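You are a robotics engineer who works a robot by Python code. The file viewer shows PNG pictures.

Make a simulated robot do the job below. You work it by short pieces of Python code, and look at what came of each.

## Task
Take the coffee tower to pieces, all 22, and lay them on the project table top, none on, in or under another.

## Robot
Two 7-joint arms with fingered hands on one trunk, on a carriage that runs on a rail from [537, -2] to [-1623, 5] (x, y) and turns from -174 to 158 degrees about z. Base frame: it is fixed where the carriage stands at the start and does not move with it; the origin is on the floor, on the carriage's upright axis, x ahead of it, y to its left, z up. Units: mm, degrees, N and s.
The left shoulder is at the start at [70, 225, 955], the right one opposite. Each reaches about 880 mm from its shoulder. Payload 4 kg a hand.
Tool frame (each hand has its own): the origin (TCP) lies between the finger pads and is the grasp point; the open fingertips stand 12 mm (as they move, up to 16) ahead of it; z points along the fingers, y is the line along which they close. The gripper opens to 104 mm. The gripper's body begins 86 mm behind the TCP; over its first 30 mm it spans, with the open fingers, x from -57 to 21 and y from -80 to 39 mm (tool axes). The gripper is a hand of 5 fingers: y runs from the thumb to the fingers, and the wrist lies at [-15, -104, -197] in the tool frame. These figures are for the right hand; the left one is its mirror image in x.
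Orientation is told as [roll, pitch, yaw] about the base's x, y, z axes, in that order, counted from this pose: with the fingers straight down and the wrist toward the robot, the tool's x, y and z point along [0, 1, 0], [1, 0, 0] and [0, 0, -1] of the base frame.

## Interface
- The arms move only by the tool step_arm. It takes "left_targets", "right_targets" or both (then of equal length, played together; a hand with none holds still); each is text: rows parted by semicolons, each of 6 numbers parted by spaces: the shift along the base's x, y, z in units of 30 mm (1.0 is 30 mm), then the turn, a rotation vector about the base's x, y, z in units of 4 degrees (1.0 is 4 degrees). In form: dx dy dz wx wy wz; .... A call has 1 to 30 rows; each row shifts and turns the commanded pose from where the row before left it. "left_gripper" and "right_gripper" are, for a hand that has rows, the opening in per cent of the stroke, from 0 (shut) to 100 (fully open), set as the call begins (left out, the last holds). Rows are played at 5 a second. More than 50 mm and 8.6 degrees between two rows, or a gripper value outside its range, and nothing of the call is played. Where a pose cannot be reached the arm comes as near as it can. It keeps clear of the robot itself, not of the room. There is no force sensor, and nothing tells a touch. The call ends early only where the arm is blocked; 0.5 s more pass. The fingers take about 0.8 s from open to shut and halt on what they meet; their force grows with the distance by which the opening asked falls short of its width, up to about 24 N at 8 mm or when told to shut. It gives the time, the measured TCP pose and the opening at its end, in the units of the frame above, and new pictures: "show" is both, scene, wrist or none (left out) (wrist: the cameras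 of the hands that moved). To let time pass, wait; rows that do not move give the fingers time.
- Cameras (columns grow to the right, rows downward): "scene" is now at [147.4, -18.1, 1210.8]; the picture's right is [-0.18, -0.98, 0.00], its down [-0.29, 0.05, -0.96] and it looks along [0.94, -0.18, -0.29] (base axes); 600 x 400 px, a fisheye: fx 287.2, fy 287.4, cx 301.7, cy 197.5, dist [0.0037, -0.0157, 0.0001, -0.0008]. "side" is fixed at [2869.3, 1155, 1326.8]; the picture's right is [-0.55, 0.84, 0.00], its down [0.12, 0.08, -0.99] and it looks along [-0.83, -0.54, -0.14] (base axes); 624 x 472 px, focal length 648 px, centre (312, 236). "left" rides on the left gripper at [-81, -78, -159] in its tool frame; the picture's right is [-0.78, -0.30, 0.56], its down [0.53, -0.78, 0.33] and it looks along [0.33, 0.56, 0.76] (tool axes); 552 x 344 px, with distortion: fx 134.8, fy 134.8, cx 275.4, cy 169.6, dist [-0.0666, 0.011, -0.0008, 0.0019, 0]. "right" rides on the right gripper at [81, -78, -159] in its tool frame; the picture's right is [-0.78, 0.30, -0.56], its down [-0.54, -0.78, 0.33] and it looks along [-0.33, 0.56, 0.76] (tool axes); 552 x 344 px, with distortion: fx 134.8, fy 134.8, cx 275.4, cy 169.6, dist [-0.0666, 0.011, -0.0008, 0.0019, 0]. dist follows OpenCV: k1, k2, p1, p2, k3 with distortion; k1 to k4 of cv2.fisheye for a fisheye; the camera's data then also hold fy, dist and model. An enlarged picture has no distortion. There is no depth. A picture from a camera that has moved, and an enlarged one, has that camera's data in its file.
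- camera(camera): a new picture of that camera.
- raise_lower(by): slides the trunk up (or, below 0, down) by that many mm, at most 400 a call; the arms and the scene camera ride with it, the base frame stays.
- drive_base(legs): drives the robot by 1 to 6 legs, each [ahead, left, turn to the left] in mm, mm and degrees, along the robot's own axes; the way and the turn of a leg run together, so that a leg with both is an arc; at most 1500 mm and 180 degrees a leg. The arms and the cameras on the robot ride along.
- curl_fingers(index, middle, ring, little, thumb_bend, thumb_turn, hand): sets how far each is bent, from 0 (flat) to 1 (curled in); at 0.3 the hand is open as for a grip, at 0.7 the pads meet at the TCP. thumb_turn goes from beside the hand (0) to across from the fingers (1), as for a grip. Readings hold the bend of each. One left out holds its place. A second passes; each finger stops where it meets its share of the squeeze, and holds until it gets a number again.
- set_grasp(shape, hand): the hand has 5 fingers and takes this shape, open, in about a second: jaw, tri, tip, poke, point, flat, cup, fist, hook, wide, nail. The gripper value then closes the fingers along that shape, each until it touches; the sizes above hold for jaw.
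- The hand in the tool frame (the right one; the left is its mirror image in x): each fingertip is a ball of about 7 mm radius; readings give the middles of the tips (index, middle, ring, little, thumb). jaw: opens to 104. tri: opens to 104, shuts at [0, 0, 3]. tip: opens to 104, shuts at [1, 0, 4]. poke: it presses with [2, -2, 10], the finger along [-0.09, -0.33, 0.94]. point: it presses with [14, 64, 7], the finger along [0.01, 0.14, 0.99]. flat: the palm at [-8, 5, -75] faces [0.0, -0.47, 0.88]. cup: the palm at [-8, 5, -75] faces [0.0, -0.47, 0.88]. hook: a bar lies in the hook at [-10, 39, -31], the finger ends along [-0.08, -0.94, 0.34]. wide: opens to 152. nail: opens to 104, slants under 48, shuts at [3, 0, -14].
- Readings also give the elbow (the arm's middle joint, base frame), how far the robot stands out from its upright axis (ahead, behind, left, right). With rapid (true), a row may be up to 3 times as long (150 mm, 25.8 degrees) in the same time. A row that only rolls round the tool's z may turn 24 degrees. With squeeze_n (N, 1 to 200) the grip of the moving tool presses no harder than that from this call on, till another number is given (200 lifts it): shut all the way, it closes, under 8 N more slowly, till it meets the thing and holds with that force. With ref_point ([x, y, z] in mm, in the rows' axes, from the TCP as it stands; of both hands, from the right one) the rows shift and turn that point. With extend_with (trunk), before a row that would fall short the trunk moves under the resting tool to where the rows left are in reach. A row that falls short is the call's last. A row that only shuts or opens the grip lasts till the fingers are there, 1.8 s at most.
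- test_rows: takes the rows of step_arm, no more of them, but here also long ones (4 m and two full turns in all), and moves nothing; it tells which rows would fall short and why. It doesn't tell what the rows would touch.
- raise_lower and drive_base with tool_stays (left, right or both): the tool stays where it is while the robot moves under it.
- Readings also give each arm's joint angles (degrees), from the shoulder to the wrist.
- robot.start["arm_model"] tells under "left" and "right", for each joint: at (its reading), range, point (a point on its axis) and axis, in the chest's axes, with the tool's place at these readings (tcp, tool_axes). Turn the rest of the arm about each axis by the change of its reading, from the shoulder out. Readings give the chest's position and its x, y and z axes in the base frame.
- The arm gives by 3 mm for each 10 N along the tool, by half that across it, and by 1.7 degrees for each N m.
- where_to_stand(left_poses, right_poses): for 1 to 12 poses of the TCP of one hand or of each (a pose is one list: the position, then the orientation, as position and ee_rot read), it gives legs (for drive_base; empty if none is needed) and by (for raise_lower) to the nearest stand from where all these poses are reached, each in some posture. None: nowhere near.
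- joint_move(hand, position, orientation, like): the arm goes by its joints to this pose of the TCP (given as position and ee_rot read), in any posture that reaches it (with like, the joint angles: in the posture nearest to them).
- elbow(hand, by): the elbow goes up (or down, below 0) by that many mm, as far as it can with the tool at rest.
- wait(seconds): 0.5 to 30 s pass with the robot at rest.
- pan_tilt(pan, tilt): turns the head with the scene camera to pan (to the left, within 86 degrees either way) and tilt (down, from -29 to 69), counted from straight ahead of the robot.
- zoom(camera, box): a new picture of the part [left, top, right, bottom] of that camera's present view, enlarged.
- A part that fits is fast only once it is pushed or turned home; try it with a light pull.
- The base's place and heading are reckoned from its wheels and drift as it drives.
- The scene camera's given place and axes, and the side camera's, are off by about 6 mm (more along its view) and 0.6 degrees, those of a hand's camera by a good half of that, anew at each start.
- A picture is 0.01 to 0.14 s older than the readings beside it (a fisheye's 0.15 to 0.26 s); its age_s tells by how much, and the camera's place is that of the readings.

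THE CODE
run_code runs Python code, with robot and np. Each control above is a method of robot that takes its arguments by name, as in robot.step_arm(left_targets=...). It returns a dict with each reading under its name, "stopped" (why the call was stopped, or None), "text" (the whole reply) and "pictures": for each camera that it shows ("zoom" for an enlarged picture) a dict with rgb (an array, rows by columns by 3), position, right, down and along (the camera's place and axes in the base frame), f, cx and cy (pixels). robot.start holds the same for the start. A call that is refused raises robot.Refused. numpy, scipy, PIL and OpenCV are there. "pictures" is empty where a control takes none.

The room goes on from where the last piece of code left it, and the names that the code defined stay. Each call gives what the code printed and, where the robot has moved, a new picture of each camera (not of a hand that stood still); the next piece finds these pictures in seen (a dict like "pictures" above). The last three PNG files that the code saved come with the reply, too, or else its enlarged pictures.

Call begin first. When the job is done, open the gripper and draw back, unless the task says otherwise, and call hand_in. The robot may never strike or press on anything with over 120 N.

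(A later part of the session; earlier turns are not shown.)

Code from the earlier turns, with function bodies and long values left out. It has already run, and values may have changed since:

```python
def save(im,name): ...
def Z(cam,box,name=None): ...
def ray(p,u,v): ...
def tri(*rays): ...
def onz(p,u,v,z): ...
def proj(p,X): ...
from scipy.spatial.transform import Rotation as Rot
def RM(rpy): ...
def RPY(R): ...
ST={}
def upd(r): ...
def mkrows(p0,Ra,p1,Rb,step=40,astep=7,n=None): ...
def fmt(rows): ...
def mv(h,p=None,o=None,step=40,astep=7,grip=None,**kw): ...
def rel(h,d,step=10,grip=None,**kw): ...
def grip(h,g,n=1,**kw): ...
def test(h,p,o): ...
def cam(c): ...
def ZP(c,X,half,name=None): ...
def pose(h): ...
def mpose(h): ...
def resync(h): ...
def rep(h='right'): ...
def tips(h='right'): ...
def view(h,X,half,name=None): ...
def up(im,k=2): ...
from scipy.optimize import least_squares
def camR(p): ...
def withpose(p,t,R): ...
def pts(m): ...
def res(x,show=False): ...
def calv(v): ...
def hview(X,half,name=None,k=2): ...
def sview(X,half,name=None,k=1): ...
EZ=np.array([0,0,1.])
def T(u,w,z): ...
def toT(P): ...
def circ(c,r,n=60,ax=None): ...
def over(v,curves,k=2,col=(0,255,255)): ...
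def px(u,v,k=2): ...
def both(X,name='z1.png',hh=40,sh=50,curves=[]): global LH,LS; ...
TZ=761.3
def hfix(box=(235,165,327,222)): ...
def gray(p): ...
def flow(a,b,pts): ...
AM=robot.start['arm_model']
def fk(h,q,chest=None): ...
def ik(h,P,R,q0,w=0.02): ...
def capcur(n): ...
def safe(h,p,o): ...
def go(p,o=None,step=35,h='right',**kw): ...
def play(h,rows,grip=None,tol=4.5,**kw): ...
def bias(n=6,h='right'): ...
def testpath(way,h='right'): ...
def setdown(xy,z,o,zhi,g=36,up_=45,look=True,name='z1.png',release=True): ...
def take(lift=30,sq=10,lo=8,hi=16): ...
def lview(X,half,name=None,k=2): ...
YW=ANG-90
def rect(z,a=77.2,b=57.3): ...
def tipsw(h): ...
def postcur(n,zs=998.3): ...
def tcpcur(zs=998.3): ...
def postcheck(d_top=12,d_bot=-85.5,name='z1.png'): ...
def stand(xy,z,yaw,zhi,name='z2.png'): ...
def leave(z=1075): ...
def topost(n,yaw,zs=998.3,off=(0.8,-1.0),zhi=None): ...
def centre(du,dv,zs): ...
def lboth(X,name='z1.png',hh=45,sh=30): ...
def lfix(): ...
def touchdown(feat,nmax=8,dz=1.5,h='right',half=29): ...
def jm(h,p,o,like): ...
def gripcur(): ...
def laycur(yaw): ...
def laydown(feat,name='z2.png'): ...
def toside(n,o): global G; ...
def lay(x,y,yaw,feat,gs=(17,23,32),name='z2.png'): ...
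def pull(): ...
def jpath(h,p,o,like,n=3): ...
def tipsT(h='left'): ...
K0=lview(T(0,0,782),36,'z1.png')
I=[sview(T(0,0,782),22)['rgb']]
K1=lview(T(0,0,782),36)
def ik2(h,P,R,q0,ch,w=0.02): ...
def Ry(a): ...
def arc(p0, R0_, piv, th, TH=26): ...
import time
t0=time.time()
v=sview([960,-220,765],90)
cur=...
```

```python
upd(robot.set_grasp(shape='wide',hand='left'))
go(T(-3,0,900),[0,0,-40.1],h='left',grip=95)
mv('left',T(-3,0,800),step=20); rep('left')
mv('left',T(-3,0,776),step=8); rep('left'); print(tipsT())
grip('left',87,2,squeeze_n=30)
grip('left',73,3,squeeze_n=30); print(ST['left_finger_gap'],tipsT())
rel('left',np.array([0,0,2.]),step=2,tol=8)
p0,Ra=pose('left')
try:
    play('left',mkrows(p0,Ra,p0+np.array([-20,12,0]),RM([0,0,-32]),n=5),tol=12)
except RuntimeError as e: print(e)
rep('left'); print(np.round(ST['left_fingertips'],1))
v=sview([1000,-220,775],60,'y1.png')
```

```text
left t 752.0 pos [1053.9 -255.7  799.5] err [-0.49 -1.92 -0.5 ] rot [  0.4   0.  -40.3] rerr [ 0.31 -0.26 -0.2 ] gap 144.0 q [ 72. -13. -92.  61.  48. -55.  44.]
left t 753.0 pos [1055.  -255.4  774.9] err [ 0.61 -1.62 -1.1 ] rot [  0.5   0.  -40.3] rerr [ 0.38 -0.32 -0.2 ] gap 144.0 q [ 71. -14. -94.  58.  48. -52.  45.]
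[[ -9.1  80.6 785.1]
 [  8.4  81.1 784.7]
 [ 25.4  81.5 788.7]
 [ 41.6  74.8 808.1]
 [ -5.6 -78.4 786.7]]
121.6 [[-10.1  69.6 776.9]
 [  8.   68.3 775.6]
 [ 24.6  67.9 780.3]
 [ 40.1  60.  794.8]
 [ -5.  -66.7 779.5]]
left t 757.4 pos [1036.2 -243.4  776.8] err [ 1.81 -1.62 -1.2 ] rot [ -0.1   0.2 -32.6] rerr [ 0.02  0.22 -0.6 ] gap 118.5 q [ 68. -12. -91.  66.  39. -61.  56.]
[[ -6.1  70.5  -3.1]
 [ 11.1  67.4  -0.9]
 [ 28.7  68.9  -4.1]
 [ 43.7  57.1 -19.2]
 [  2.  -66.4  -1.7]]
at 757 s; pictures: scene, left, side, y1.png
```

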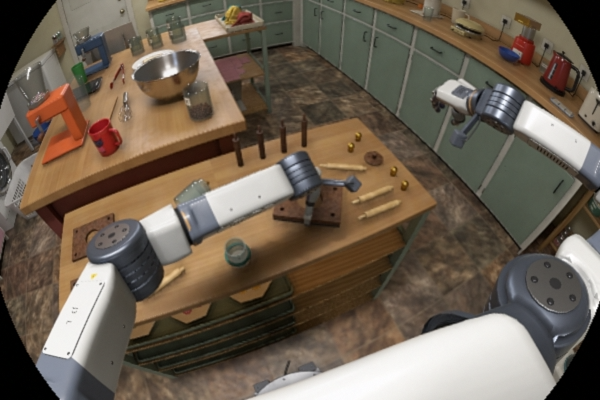

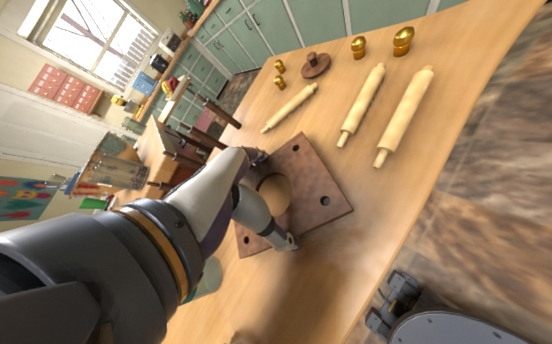

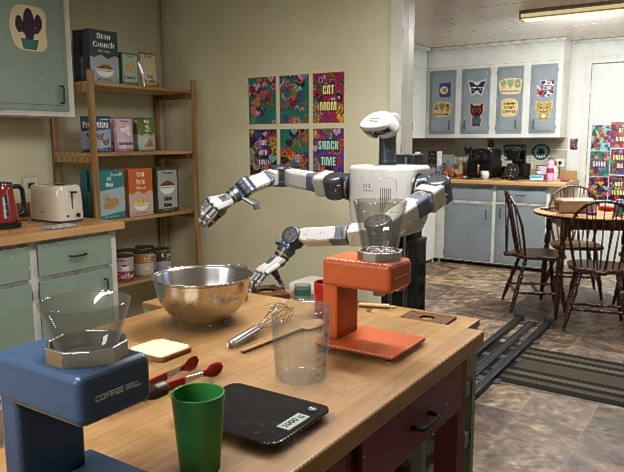

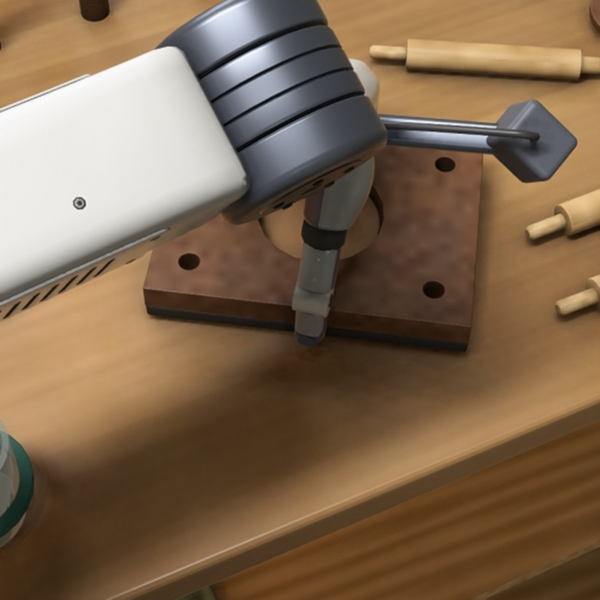

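```python
print(testpath([((965,-200,778),[0,0,2]),((924,-200,778),[0,0,2])],'left'))
p0,Ra=pose('left')
try:
    play('left',mkrows(p0,Ra,np.array([965,-200,778.]),RM([0,0,2]),n=16),tol=12)
except RuntimeError as e: print(e)
rep('left'); print(np.round(ST['left_fingertips'],1))
def rectc(cx,cy,az,z,a=81.2,b=61.35):
    u=np.array([np.cos(np.radians(az)),np.sin(np.radians(az)),0]); w=np.array([u[1],-u[0],0]); c=np.array([cx,cy,z])
    return np.array([c+a*u+b*w,c+a*u-b*w,c-a*u-b*w,c-a*u+b*w,c+a*u+b*w])
v=sview([960,-200,775],60); save(over(v,[rectc(965,-197,90,788.5)]),'y1.png'); V1=v
```

```text
every row is in reach
left t 761.2 pos [ 968.7 -203.4  778.6] err [ 3.7 -3.4  0.6] rot [-0.1 -0.3  1.3] rerr [-0.09 -0.3  -0.7 ] gap 117.1 q [ 62. -12. -92.  81.  25. -93.  94.]
[[ -6.7  68.1  -2.5]
 [  9.5  67.5   0.1]
 [ 27.   67.8  -3.6]
 [ 43.7  57.1 -19.2]
 [ -0.3 -66.7  -3.2]]
at 761 s; pictures: scene, left, side, y1.png
```

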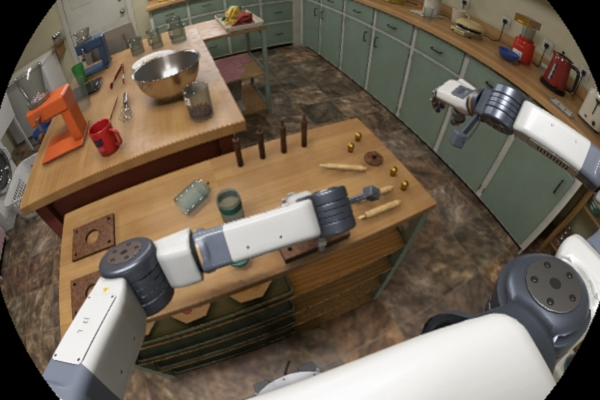

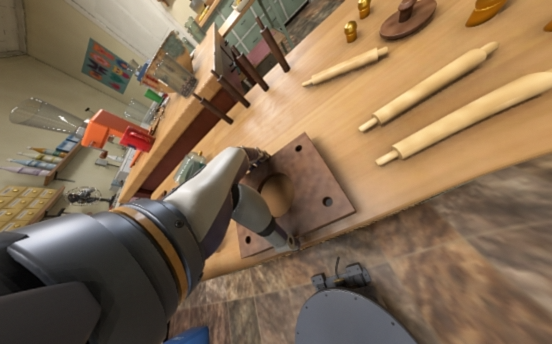

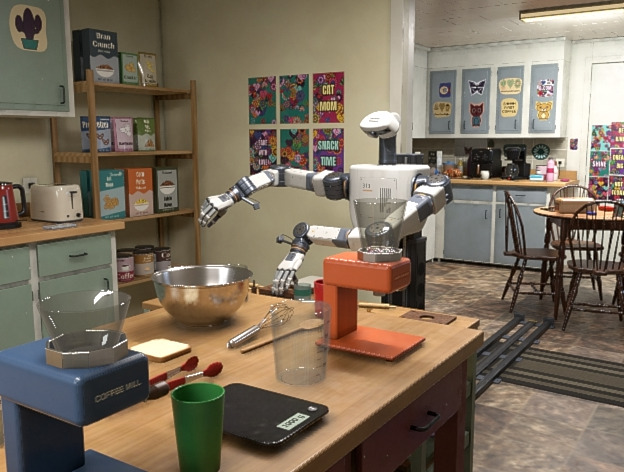

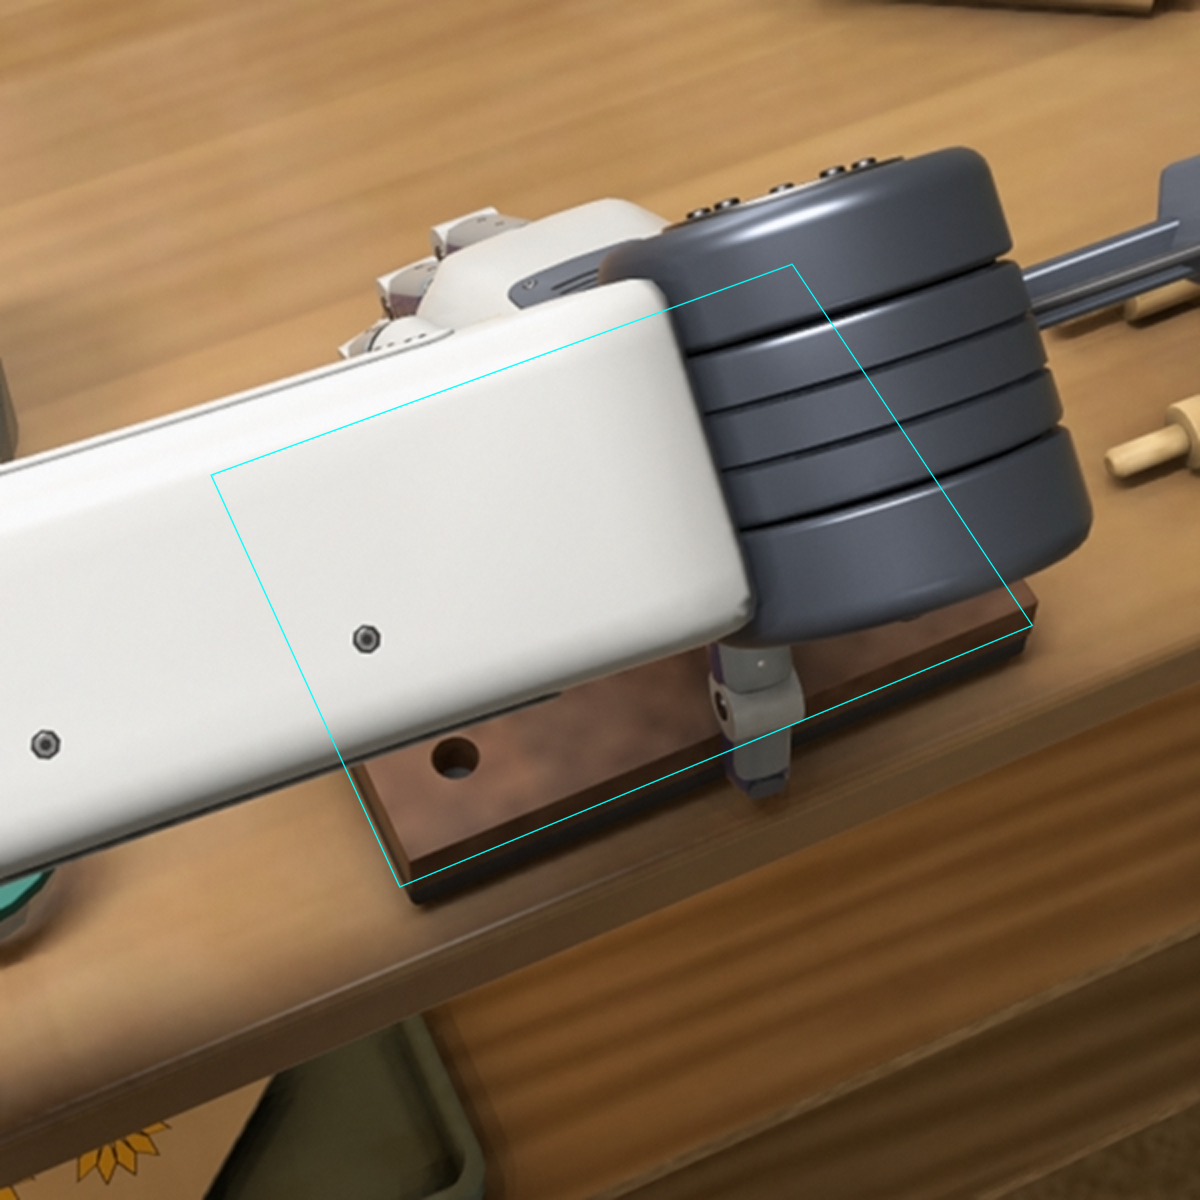

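```python
a=onz(V1,412/2,860/2,788.5); b=onz(V1,1037/2,603/2,788.5); print(a,b,np.linalg.norm(a-b))
xe=(a[0]+b[0])/2; print(xe)
try: rel('left',np.array([863-xe,0,-1.]),step=5,tol=12)
except RuntimeError as e: print(e)
rep('left'); print(np.round(ST['left_fingertips'],1))
v=sview([920,-200,775],60); save(over(v,[rectc(863+61.35,(a[1]+b[1])/2,90,788.5)]),'y1.png'); V1=v
```

```text
[ 908.25 -120.88  788.5 ] [ 908.26 -282.5   788.5 ] 161.62251298684168
908.2513302921564
left t 763.7 pos [ 925.7 -198.5  778.9] err [5.95 1.5  1.9 ] rot [ 0.1 -0.9  1.9] rerr [ 0.13 -0.9  -0.1 ] gap 116.7 q [ 60. -13. -94.  87.  24. -99.  99.]
[[ -6.1  68.3  -2.6]
 [ 10.   68.   -0.4]
 [ 27.6  67.7  -4.2]
 [ 43.7  57.1 -19.2]
 [ -0.7 -65.7  -2.4]]
at 764 s; pictures: scene, left, side, y1.png
```

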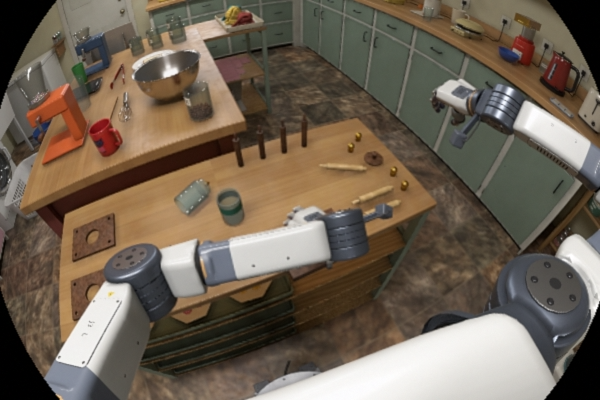

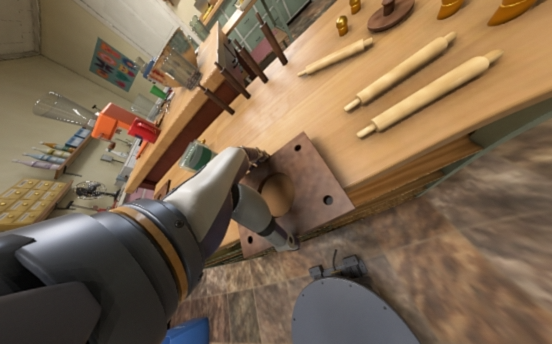

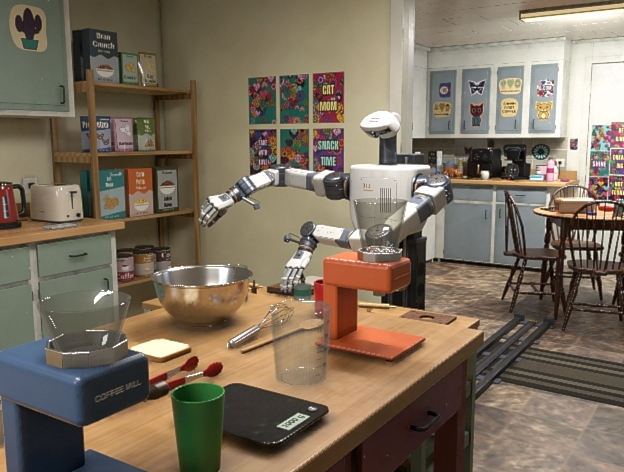

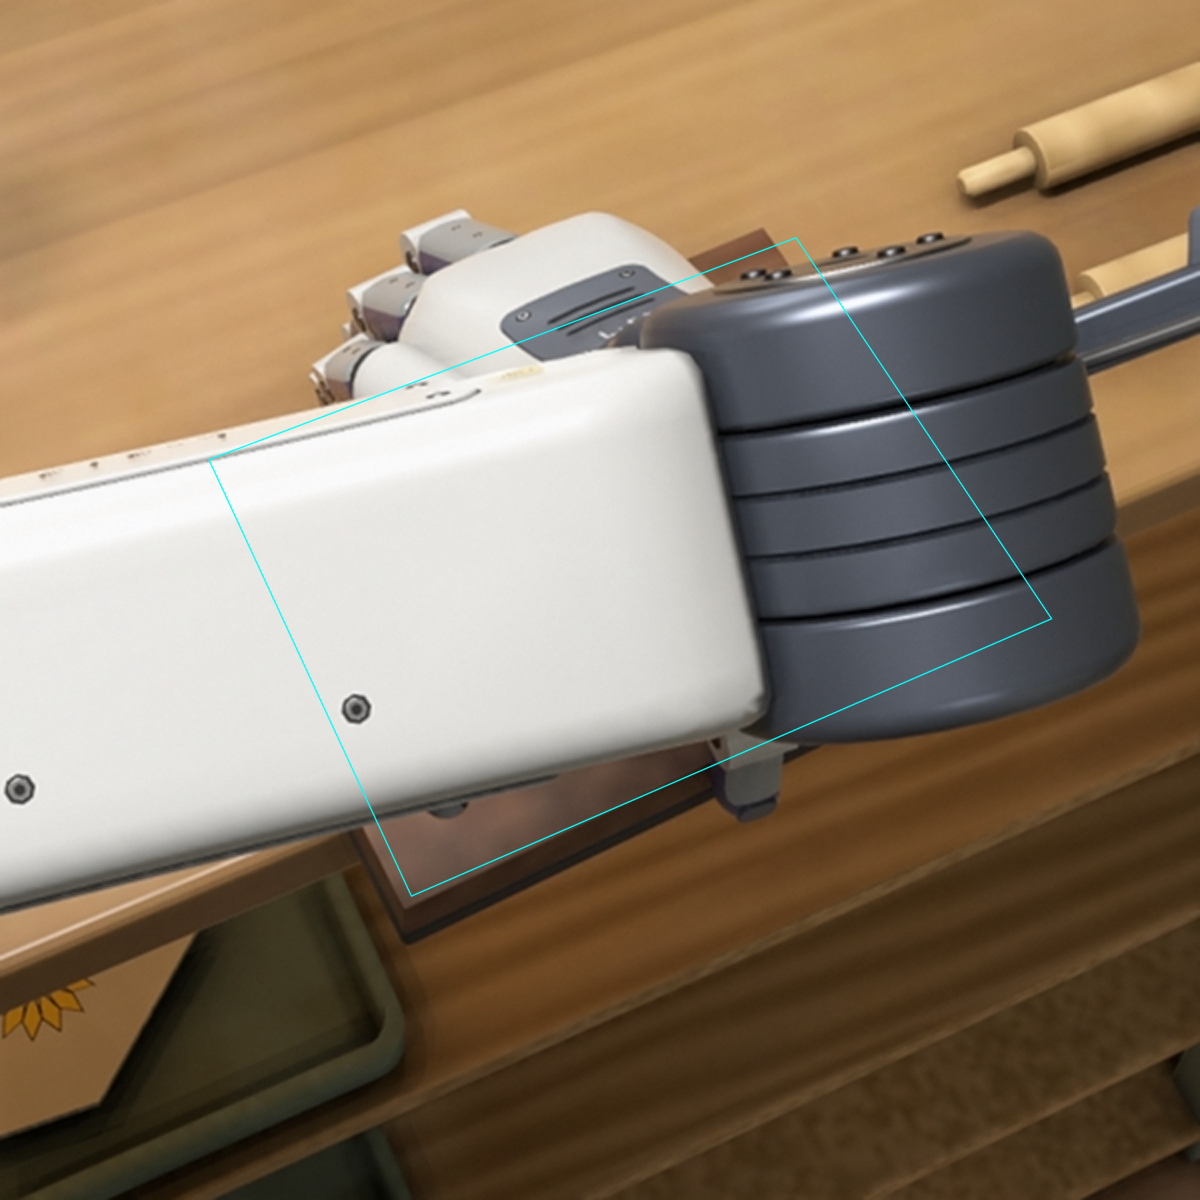

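```python
p0,Ra=pose('left')
try: play('left',mkrows(p0,Ra,p0+np.array([4.5,0,1.]),RM([0,0,0]),n=3),tol=12)
except RuntimeError as e: print(e)
rep('left')
grip('left',84,2); grip('left',93,2); rep('left')
lview([925,-200,780],100,'y2.png')
rel('left',np.array([0,0,60.]),step=15)
go((900,-60,950),[0,-20,-30],h='left',step=30); rep('left')
v=sview([920,-200,775],60); save(up(v['rgb'],2),'y1.png'); V1=v
```

```text
left t 764.9 pos [ 926.2 -198.3  778.8] err [1.95 1.7  0.8 ] rot [ 0.1 -0.8  0.4] rerr [ 0.1 -0.8  0.4] gap 117.7 q [ 61. -12. -94.  88.  24. -98.  98.]
left t 767.2 pos [ 925.5 -200.7  776.7] err [ 1.25 -0.7  -1.3 ] rot [ 0.1  0.  -0.4] rerr [ 0.1 -0.  -0.4] gap 141.8 q [ 61. -12. -94.  88.  25. -97.  97.]
left t 770.3 pos [898.  -62.9 948.1] err [-2.  -2.9 -1.9] rot [  0.6 -20.  -30.6] rerr [ 0.49 -0.28 -0.39] gap 141.8 q [ 76.  21. -88. 139.  22. -92.  82.]
at 770 s; pictures: scene, left, side, y2.png, y1.png
```

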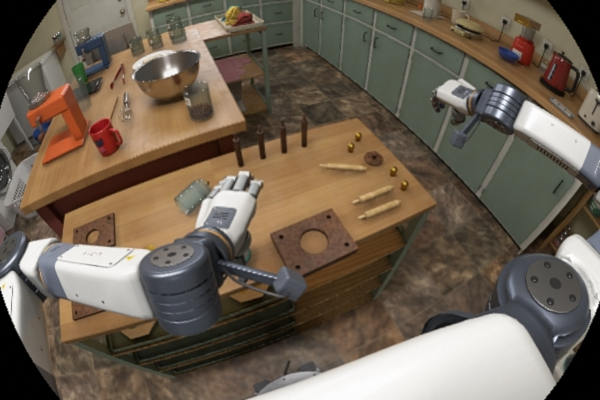

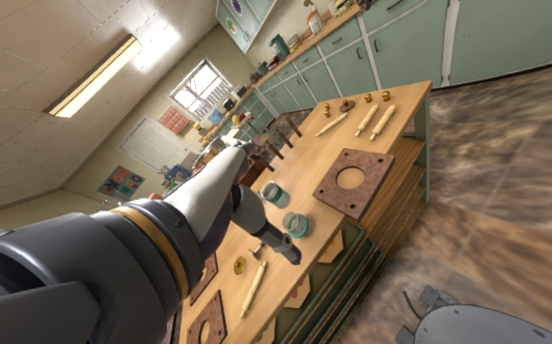

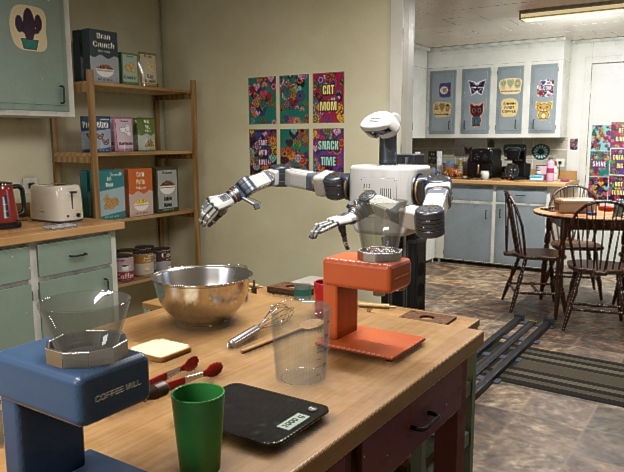

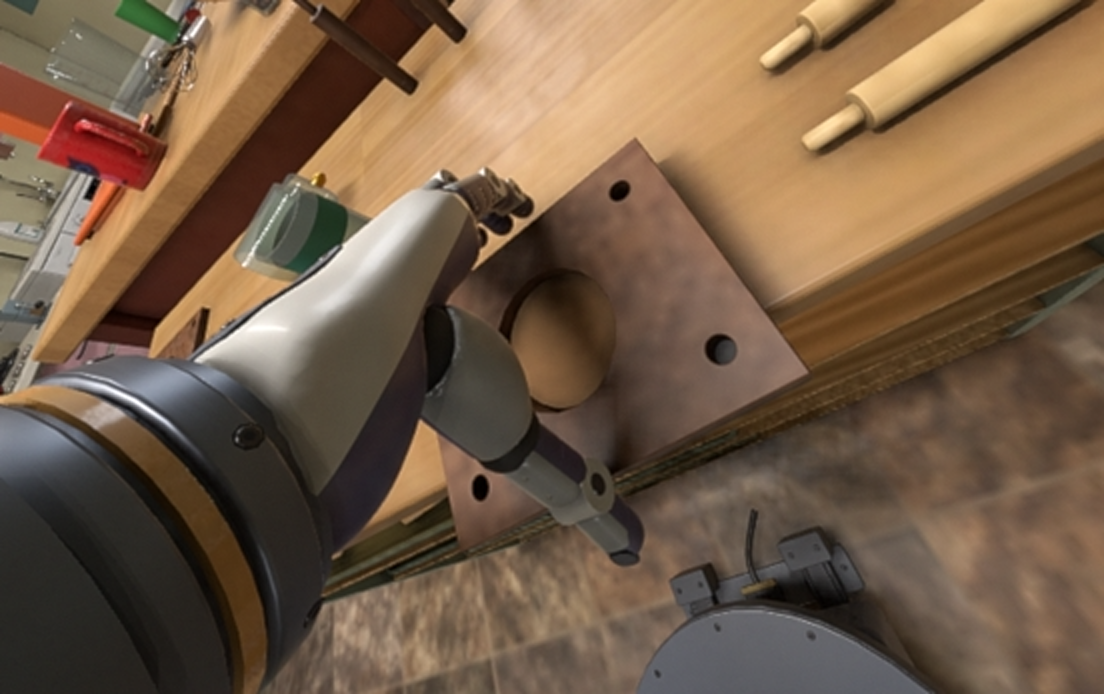

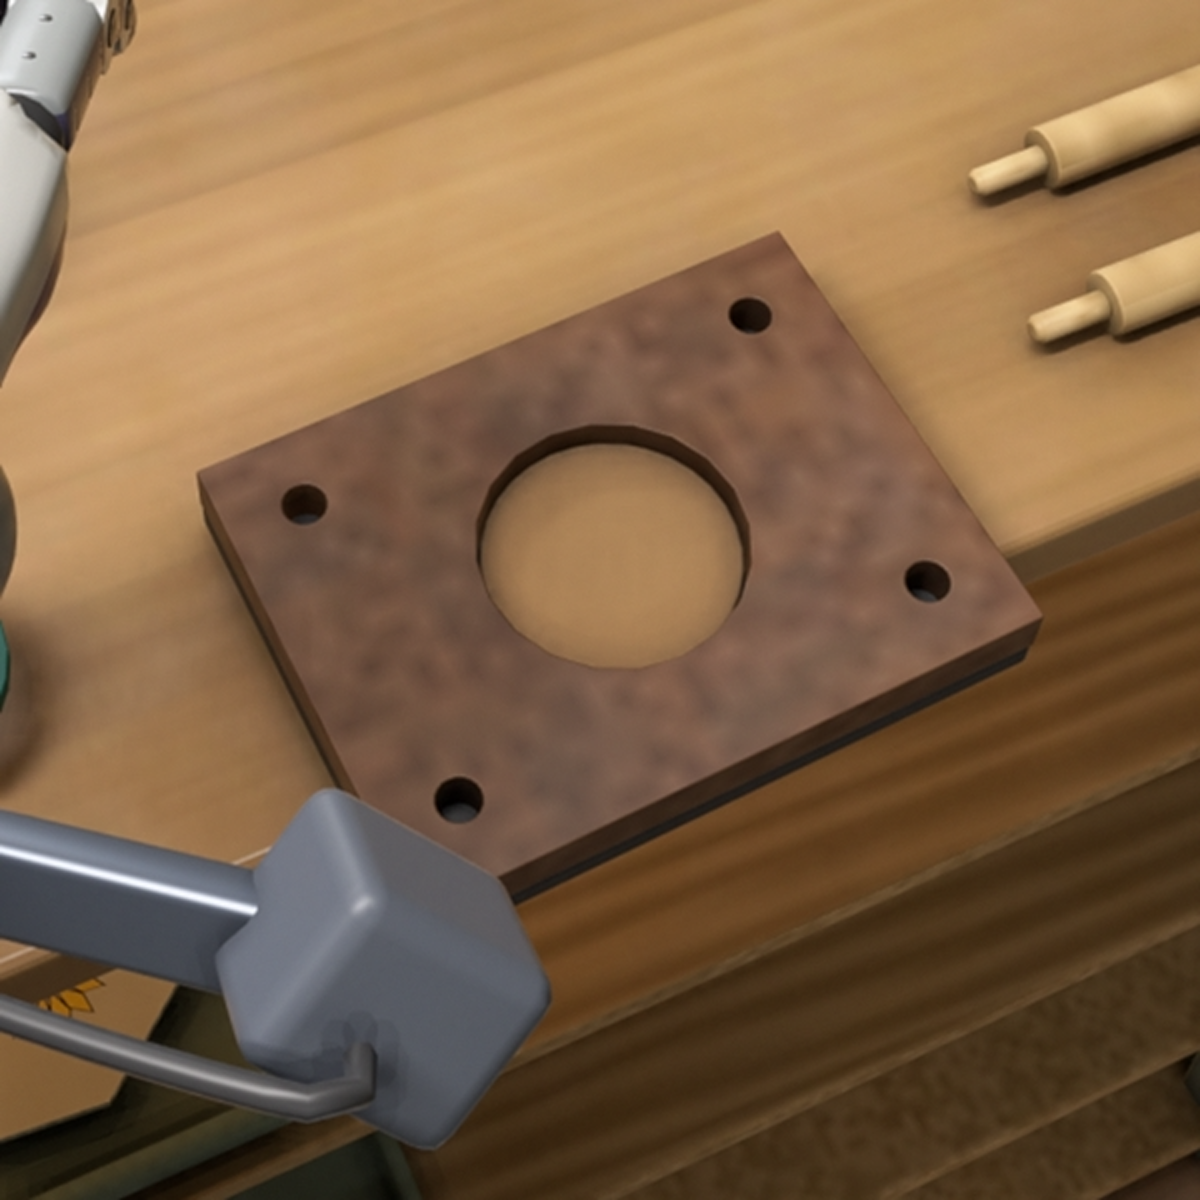

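```python
c1,c2,c3=[onz(V1,x/2,y/2,788.5) for x,y in ((197,472),(779,231),(1042,616))]
print(c1,c2,c3,np.linalg.norm(c1-c2),np.linalg.norm(c3-c2))
BC=(c1+c3)/2; uu=(c1-c2)/np.linalg.norm(c1-c2); ww=(c2-c3)/np.linalg.norm(c2-c3)
az=(np.degrees(np.arctan2(uu[1],uu[0]))+np.degrees(np.arctan2(ww[1],ww[0]))+90)/2; print(BC,az)
upd(robot.set_grasp(shape='jaw',hand='left'))
grip('left',55,2); tips('left')
Rg=RM([0,-90,-40])
PG=np.array([879,BC[1]+6,774.5])
PA=PG-Rg[:,2]*55
print(PA,PA+Rg@np.array([15,-104,-197]),PA+Rg@np.array([-81,-78,-159]))
piv=np.array([BC[0]+60.5,BC[1],761.3])
way=[((850,-160,900),[0,-55,-40]),(PA,Rg),(PG,Rg)]+[arc(PG,Rg,piv,t) for t in (20,40,60,80,90,110)]
p0,Ra=pose('left'); rows=[]
for p,o in way:
    Rb=o if np.shape(o)==(3,3) else RM(o); rows+=mkrows(p0,Ra,p,Rb,step=100,astep=25); p0,Ra=np.array(p,float),Rb
print(len(rows)); print(robot.test_rows(left_targets=fmt(rows))['text'])
```

```text
[ 984.41 -114.55  788.5 ] [ 990.32 -277.52  788.5 ] [ 865.43 -279.09  788.5 ] 163.08234654748114 124.89057888108988
[ 924.92 -196.82  788.5 ] 91.3976647940577
   jaw 56.4 [[-6.1, 34.5, 4.7], [11.2, 35.6, 4.0], [27.5, 37.8, -0.3], [43.0, 37.9, -12.2], [-0.1, -36.4, 3.1]] [0.48, 0.48, 0.48, 0.48, 0.49, 1.0]
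[ 836.87 -155.47  774.5 ] [695.6  -17.35 670.5 ] [ 663.   -115.31  696.5 ]
11
every row is in reach
left fingertips at the last pose, as now bent (base frame): [[1069.0, -199.0, 853.0], [1066.0, -186.0, 842.0], [1065.0, -171.0, 835.0], [1065.0, -151.0, 834.0], [1001.0, -193.0, 874.0]]
at 773 s; pictures: scene, left, side
```

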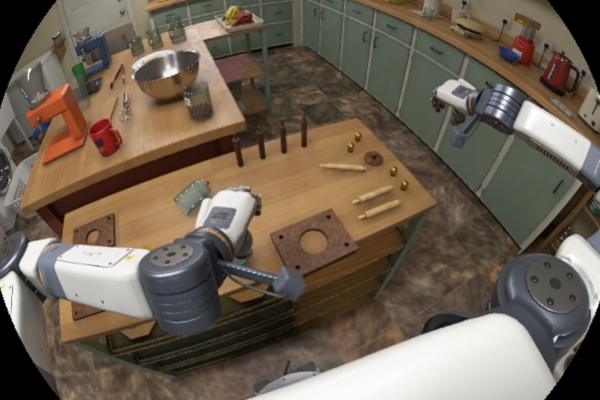

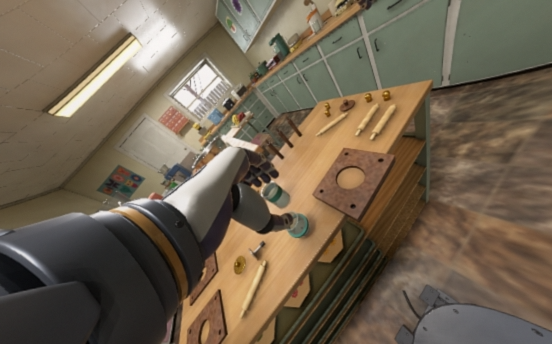

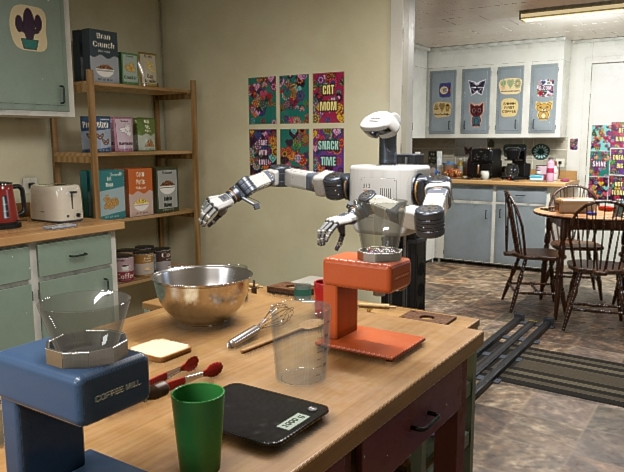

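```python
PG=np.array([878,-175,774.5]); PA=PG-Rg[:,2]*55
go((850,-140,900),[0,-55,-40],h='left',step=25); rep('left')
go(PA+np.array([-12,0,50]),RM([0,-80,-40]),h='left',step=20); rep('left')
go(PA,Rg,h='left',step=15); rep('left'); print(ST['left_elbow'])
def tipsB(h='left'):
    p,R=mpose(h); return np.array([p+R@np.array(t) for t in ST[h+'_fingertips']]).round(1)
print(tipsB())
lboth([880,-180,775],'y1.png',hh=80,sh=55)
```

```text
left t 774.5 pos [ 848.3 -141.3  900. ] err [-1.7 -1.3  0. ] rot [  0.3 -54.9 -40.4] rerr [ 0.2  -0.03 -0.15] gap 56.6 q [  61.   12. -117.  129.  -45.  -86.   94.]
left t 775.7 pos [ 823.5 -141.3  825.1] err [-0.37 -1.65  0.6 ] rot [  3.1 -80.  -42.7] rerr [ 0.4  -0.36  0.35] gap 56.6 q [  42.   12. -123.  102.  -89.  -87.  113.]
left t 777.0 pos [ 836.2 -140.2  774.3] err [ 0.33 -0.55 -0.2 ] rot [ 40.5 -89.8 -80.4] rerr [0.2  0.03 0.1 ] gap 56.6 q [  33.    9. -118.   80. -104.  -91.  129.]
[754.2, 257.4, 849.4]
[[ 835.9 -148.   808.8]
 [ 846.5 -134.3  809.9]
 [ 853.6 -119.   812.2]
 [ 854.4  -99.5  812.3]
 [ 838.5 -142.1  737.9]]
at 777 s; pictures: scene, left, side, y1.png
```

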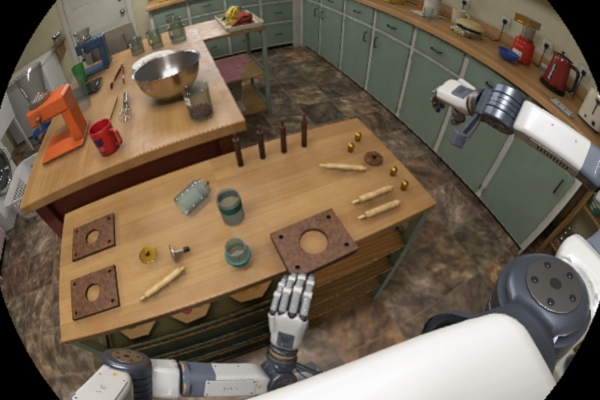

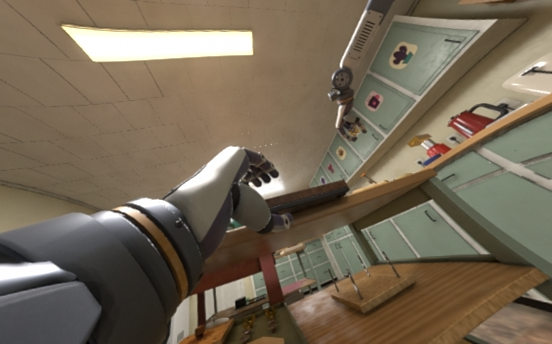

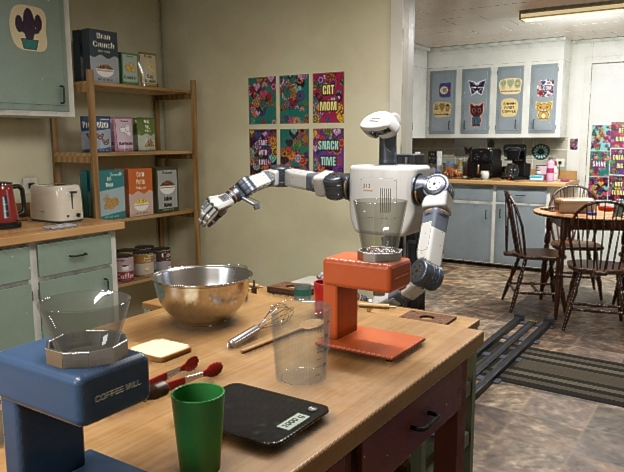

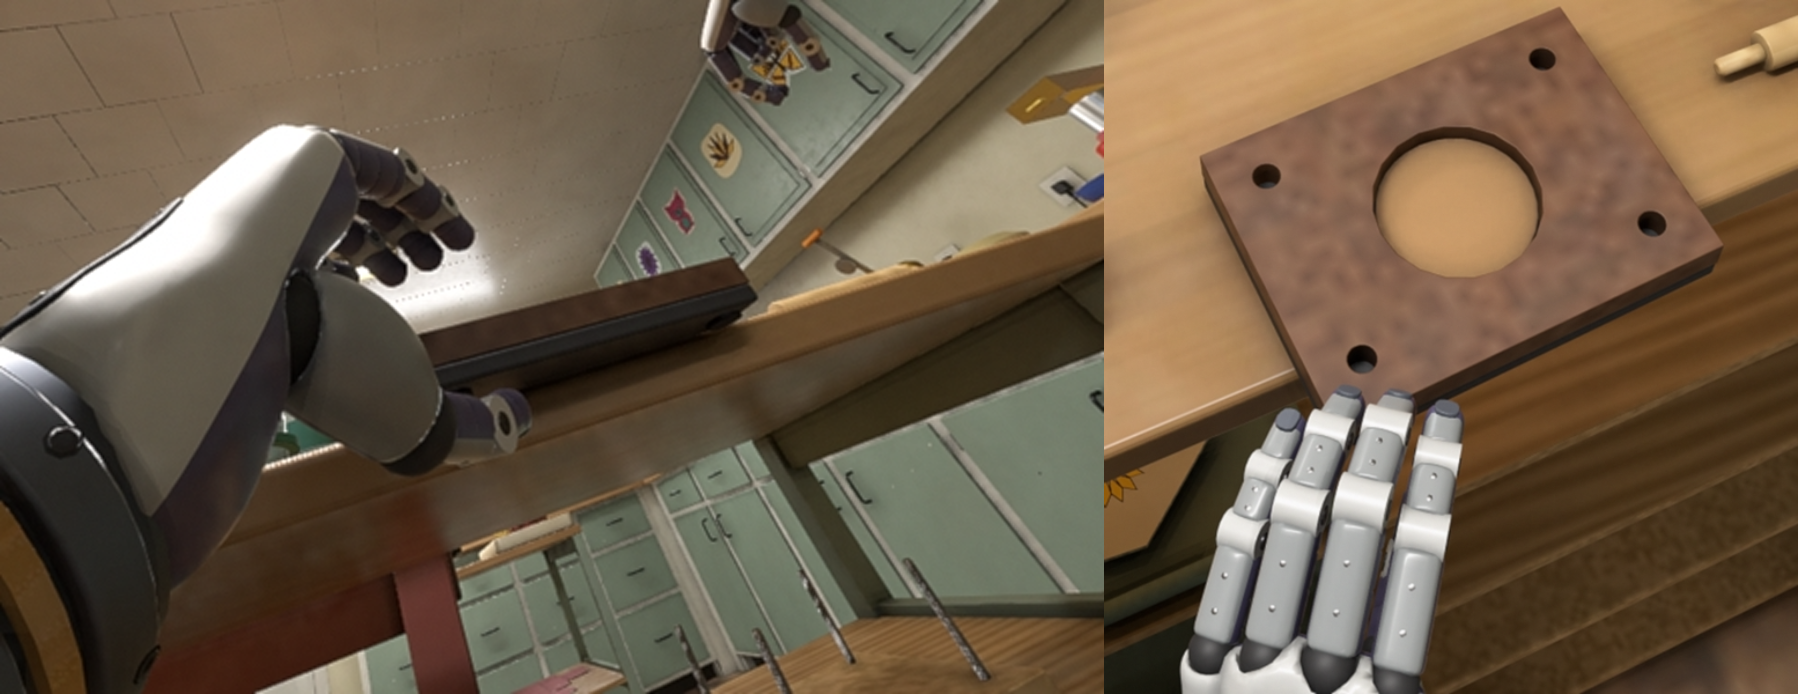

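```python
mv('left',PG,Rg,step=8); rep('left'); print(tipsB())
lview([880,-180,775],70,'y2.png')
grip('left',36,2,squeeze_n=30); print(ST['left_finger_gap'],tipsB())
grip('left',0,4,squeeze_n=30); print(ST['left_finger_gap'],tipsB()); rep('left')
lboth([880,-180,775],'y1.png',hh=80,sh=55)
```

```text
left t 778.9 pos [ 878.7 -175.4  773.5] err [ 0.7 -0.4 -1. ] rot [ 15.5 -89.8 -55.2] rerr [0.16 0.11 0.3 ] gap 56.6 q [  35.    3. -115.   72. -101.  -88.  134.]
[[ 878.5 -183.2  808. ]
 [ 889.  -169.4  809.1]
 [ 896.1 -154.2  811.3]
 [ 896.9 -134.6  811.5]
 [ 880.9 -177.4  737.1]]
37.8 [[ 878.2 -182.4  798.8]
 [ 889.1 -169.6  798.3]
 [ 896.1 -154.3  799.8]
 [ 897.4 -135.3  802.6]
 [ 881.4 -176.6  746.5]]
18.0 [[ 877.9 -182.2  786.1]
 [ 889.2 -168.9  787.8]
 [ 895.5 -154.5  788.1]
 [ 897.7 -134.6  788.3]
 [ 881.1 -177.6  754.3]]
left t 782.1 pos [ 878.7 -175.5  773.9] err [ 0.7 -0.5 -0.6] rot [  63.9  -89.4 -103.5] rerr [ 0.58 -0.14  0.4 ] gap 18.0 q [  35.    3. -115.   72. -101.  -88.  133.]
at 782 s; pictures: scene, left, side, y2.png, y1.png
```

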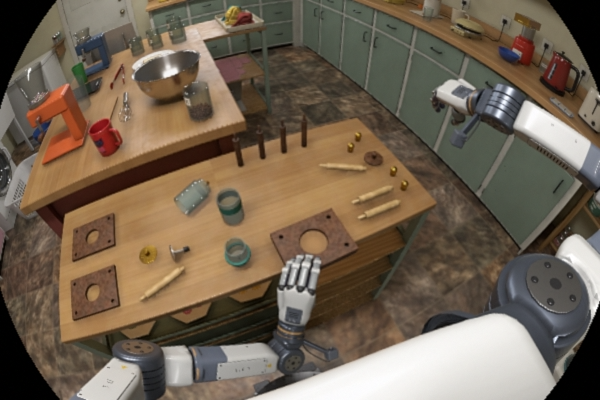

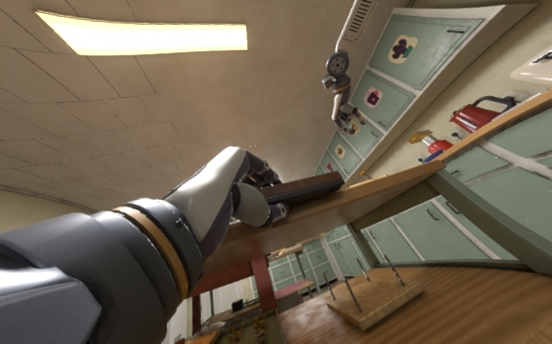

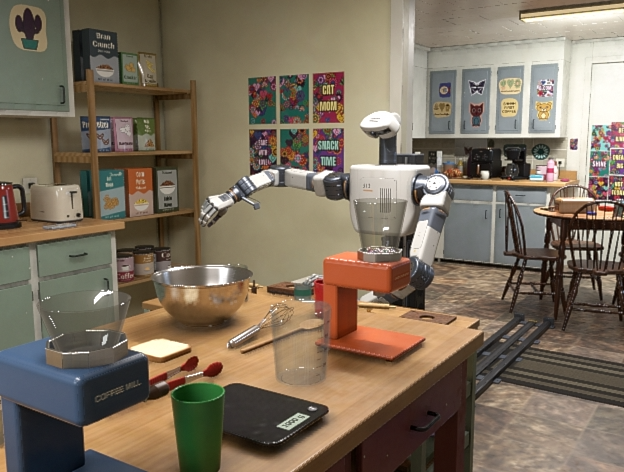

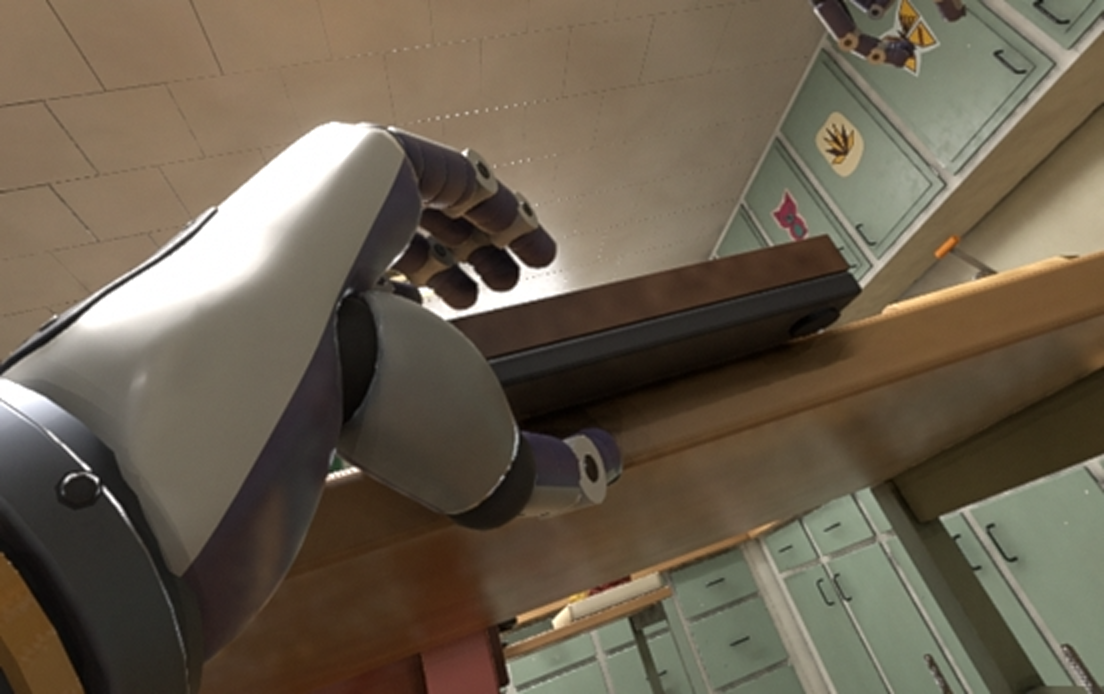

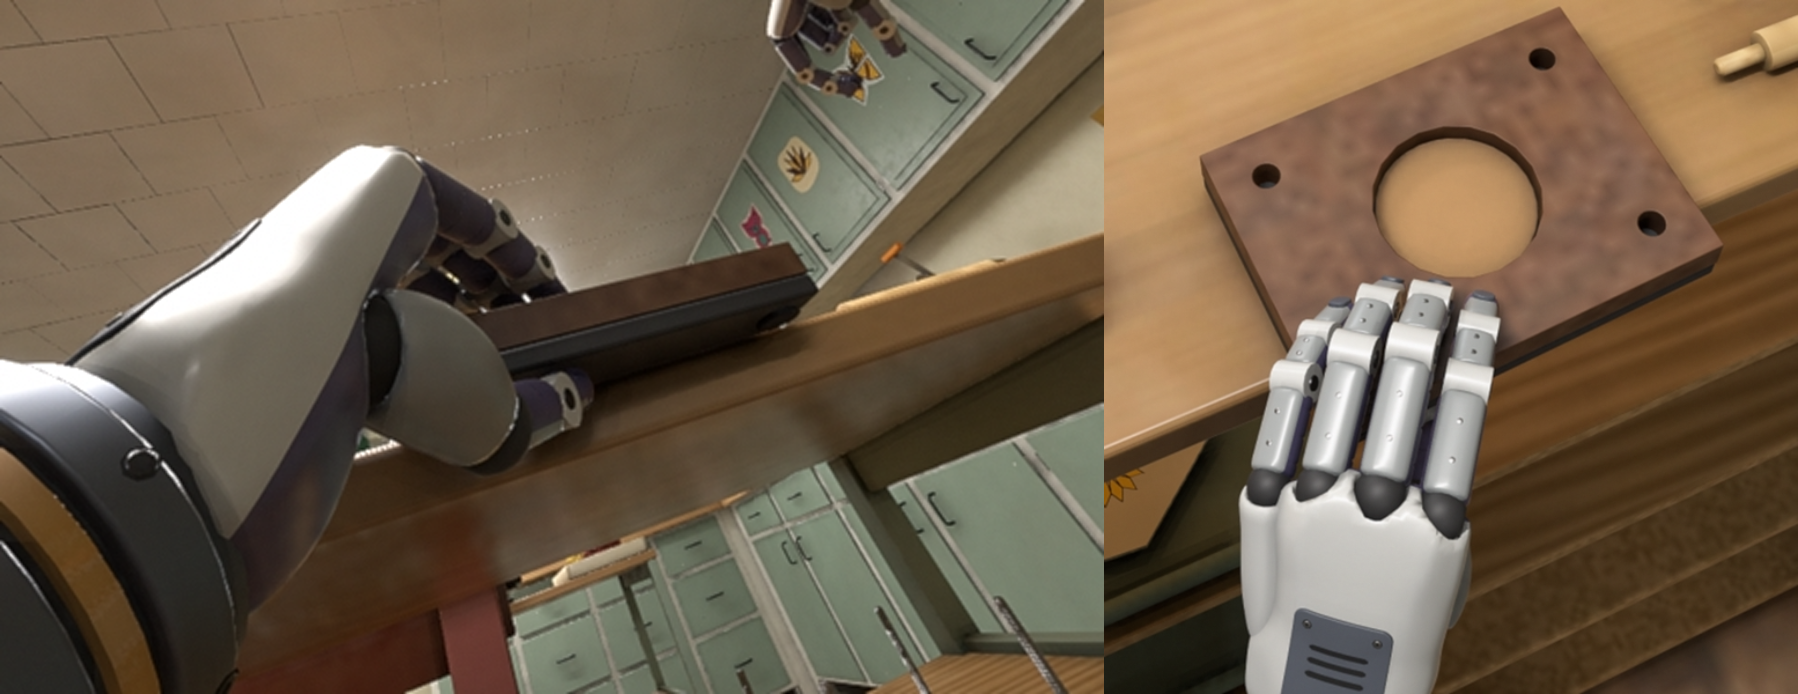

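```python
AX=np.array([np.cos(np.radians(91.4)),np.sin(np.radians(91.4)),0]); EX=np.array([AX[1],-AX[0],0])
def Ra_(a): return Rot.from_rotvec(AX*a,degrees=True).as_matrix()
TH0=-2.3
PIV=[(118,-3.5),(121.2,0),(122.7,9),(122.7,23)]
LIM=[np.degrees(np.arctan2(PIV[i+1][1]-PIV[i][1],PIV[i+1][0]-PIV[i][0])) for i in range(3)]+[200]
F0_=np.array([BC[0],BC[1],761.3])+EX*(118-61.35)
def body(th):
    # world position of body point (0,0) and rotation
    b=lambda st: EX*st[0]+EZ*st[1]
    pw=F0_.copy()
    for i in range(4):
        if th<=LIM[i]: R=Ra_(th); return pw-R@b(PIV[i]),R
        pw=pw+Ra_(LIM[i])@(b(PIV[i+1])-b(PIV[i]))
o0,Rb0=body(TH0); pg,Rg0=pose('left')
GL=Rb0.T@(pg-o0); RL=Rb0.T@Rg0; print(LIM,o0,GL)
def hp(th):
    o,R=body(th); return o+R@GL+np.array([0,0,2.0*min(1,(th-TH0)/5)]),R@RL
THC=TH0
def tilt(th,da=2.5,tol=10):
    global THC
    n=max(1,int(np.ceil(abs(th-THC)/da))); rows=[]; p0,Ra=pose('left')
    for t in np.linspace(THC,th,n+1)[1:]:
        p,R=hp(t); rows+=mkrows(p0,Ra,p,R,n=1); p0,Ra=p,R
    THC=th
    try: play('left',rows,tol=tol)
    except RuntimeError as e: print(e)
    rep('left'); print(np.round(ST['left_fingertips'],1).tolist(),ST['left_elbow'])
tilt(10,2)
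lboth([900,-190,785],'y1.png',hh=90,sh=60)
```

```text
[np.float64(47.563770211464984), np.float64(80.53767779197439), np.float64(90.0), 200] [ 863.55 -198.32  760.06] [15.02 23.33 13.82]
left t 783.9 pos [ 882.7 -176.4  794.9] err [-0.48 -1.53 -3.24] rot [-38.9 -77.5  -0.9] rerr [0.54 0.2  0.14] gap 15.3 q [  36.    8. -111.   86.  -91.  -80.  129.]
[[-5.0, 11.0, 2.7], [11.4, 11.6, 3.0], [27.3, 13.6, -0.5], [42.1, 11.5, -12.1], [-0.2, -21.7, 2.7]] [766.4, 250.1, 857.9]
at 784 s; pictures: scene, left, side, y1.png
```

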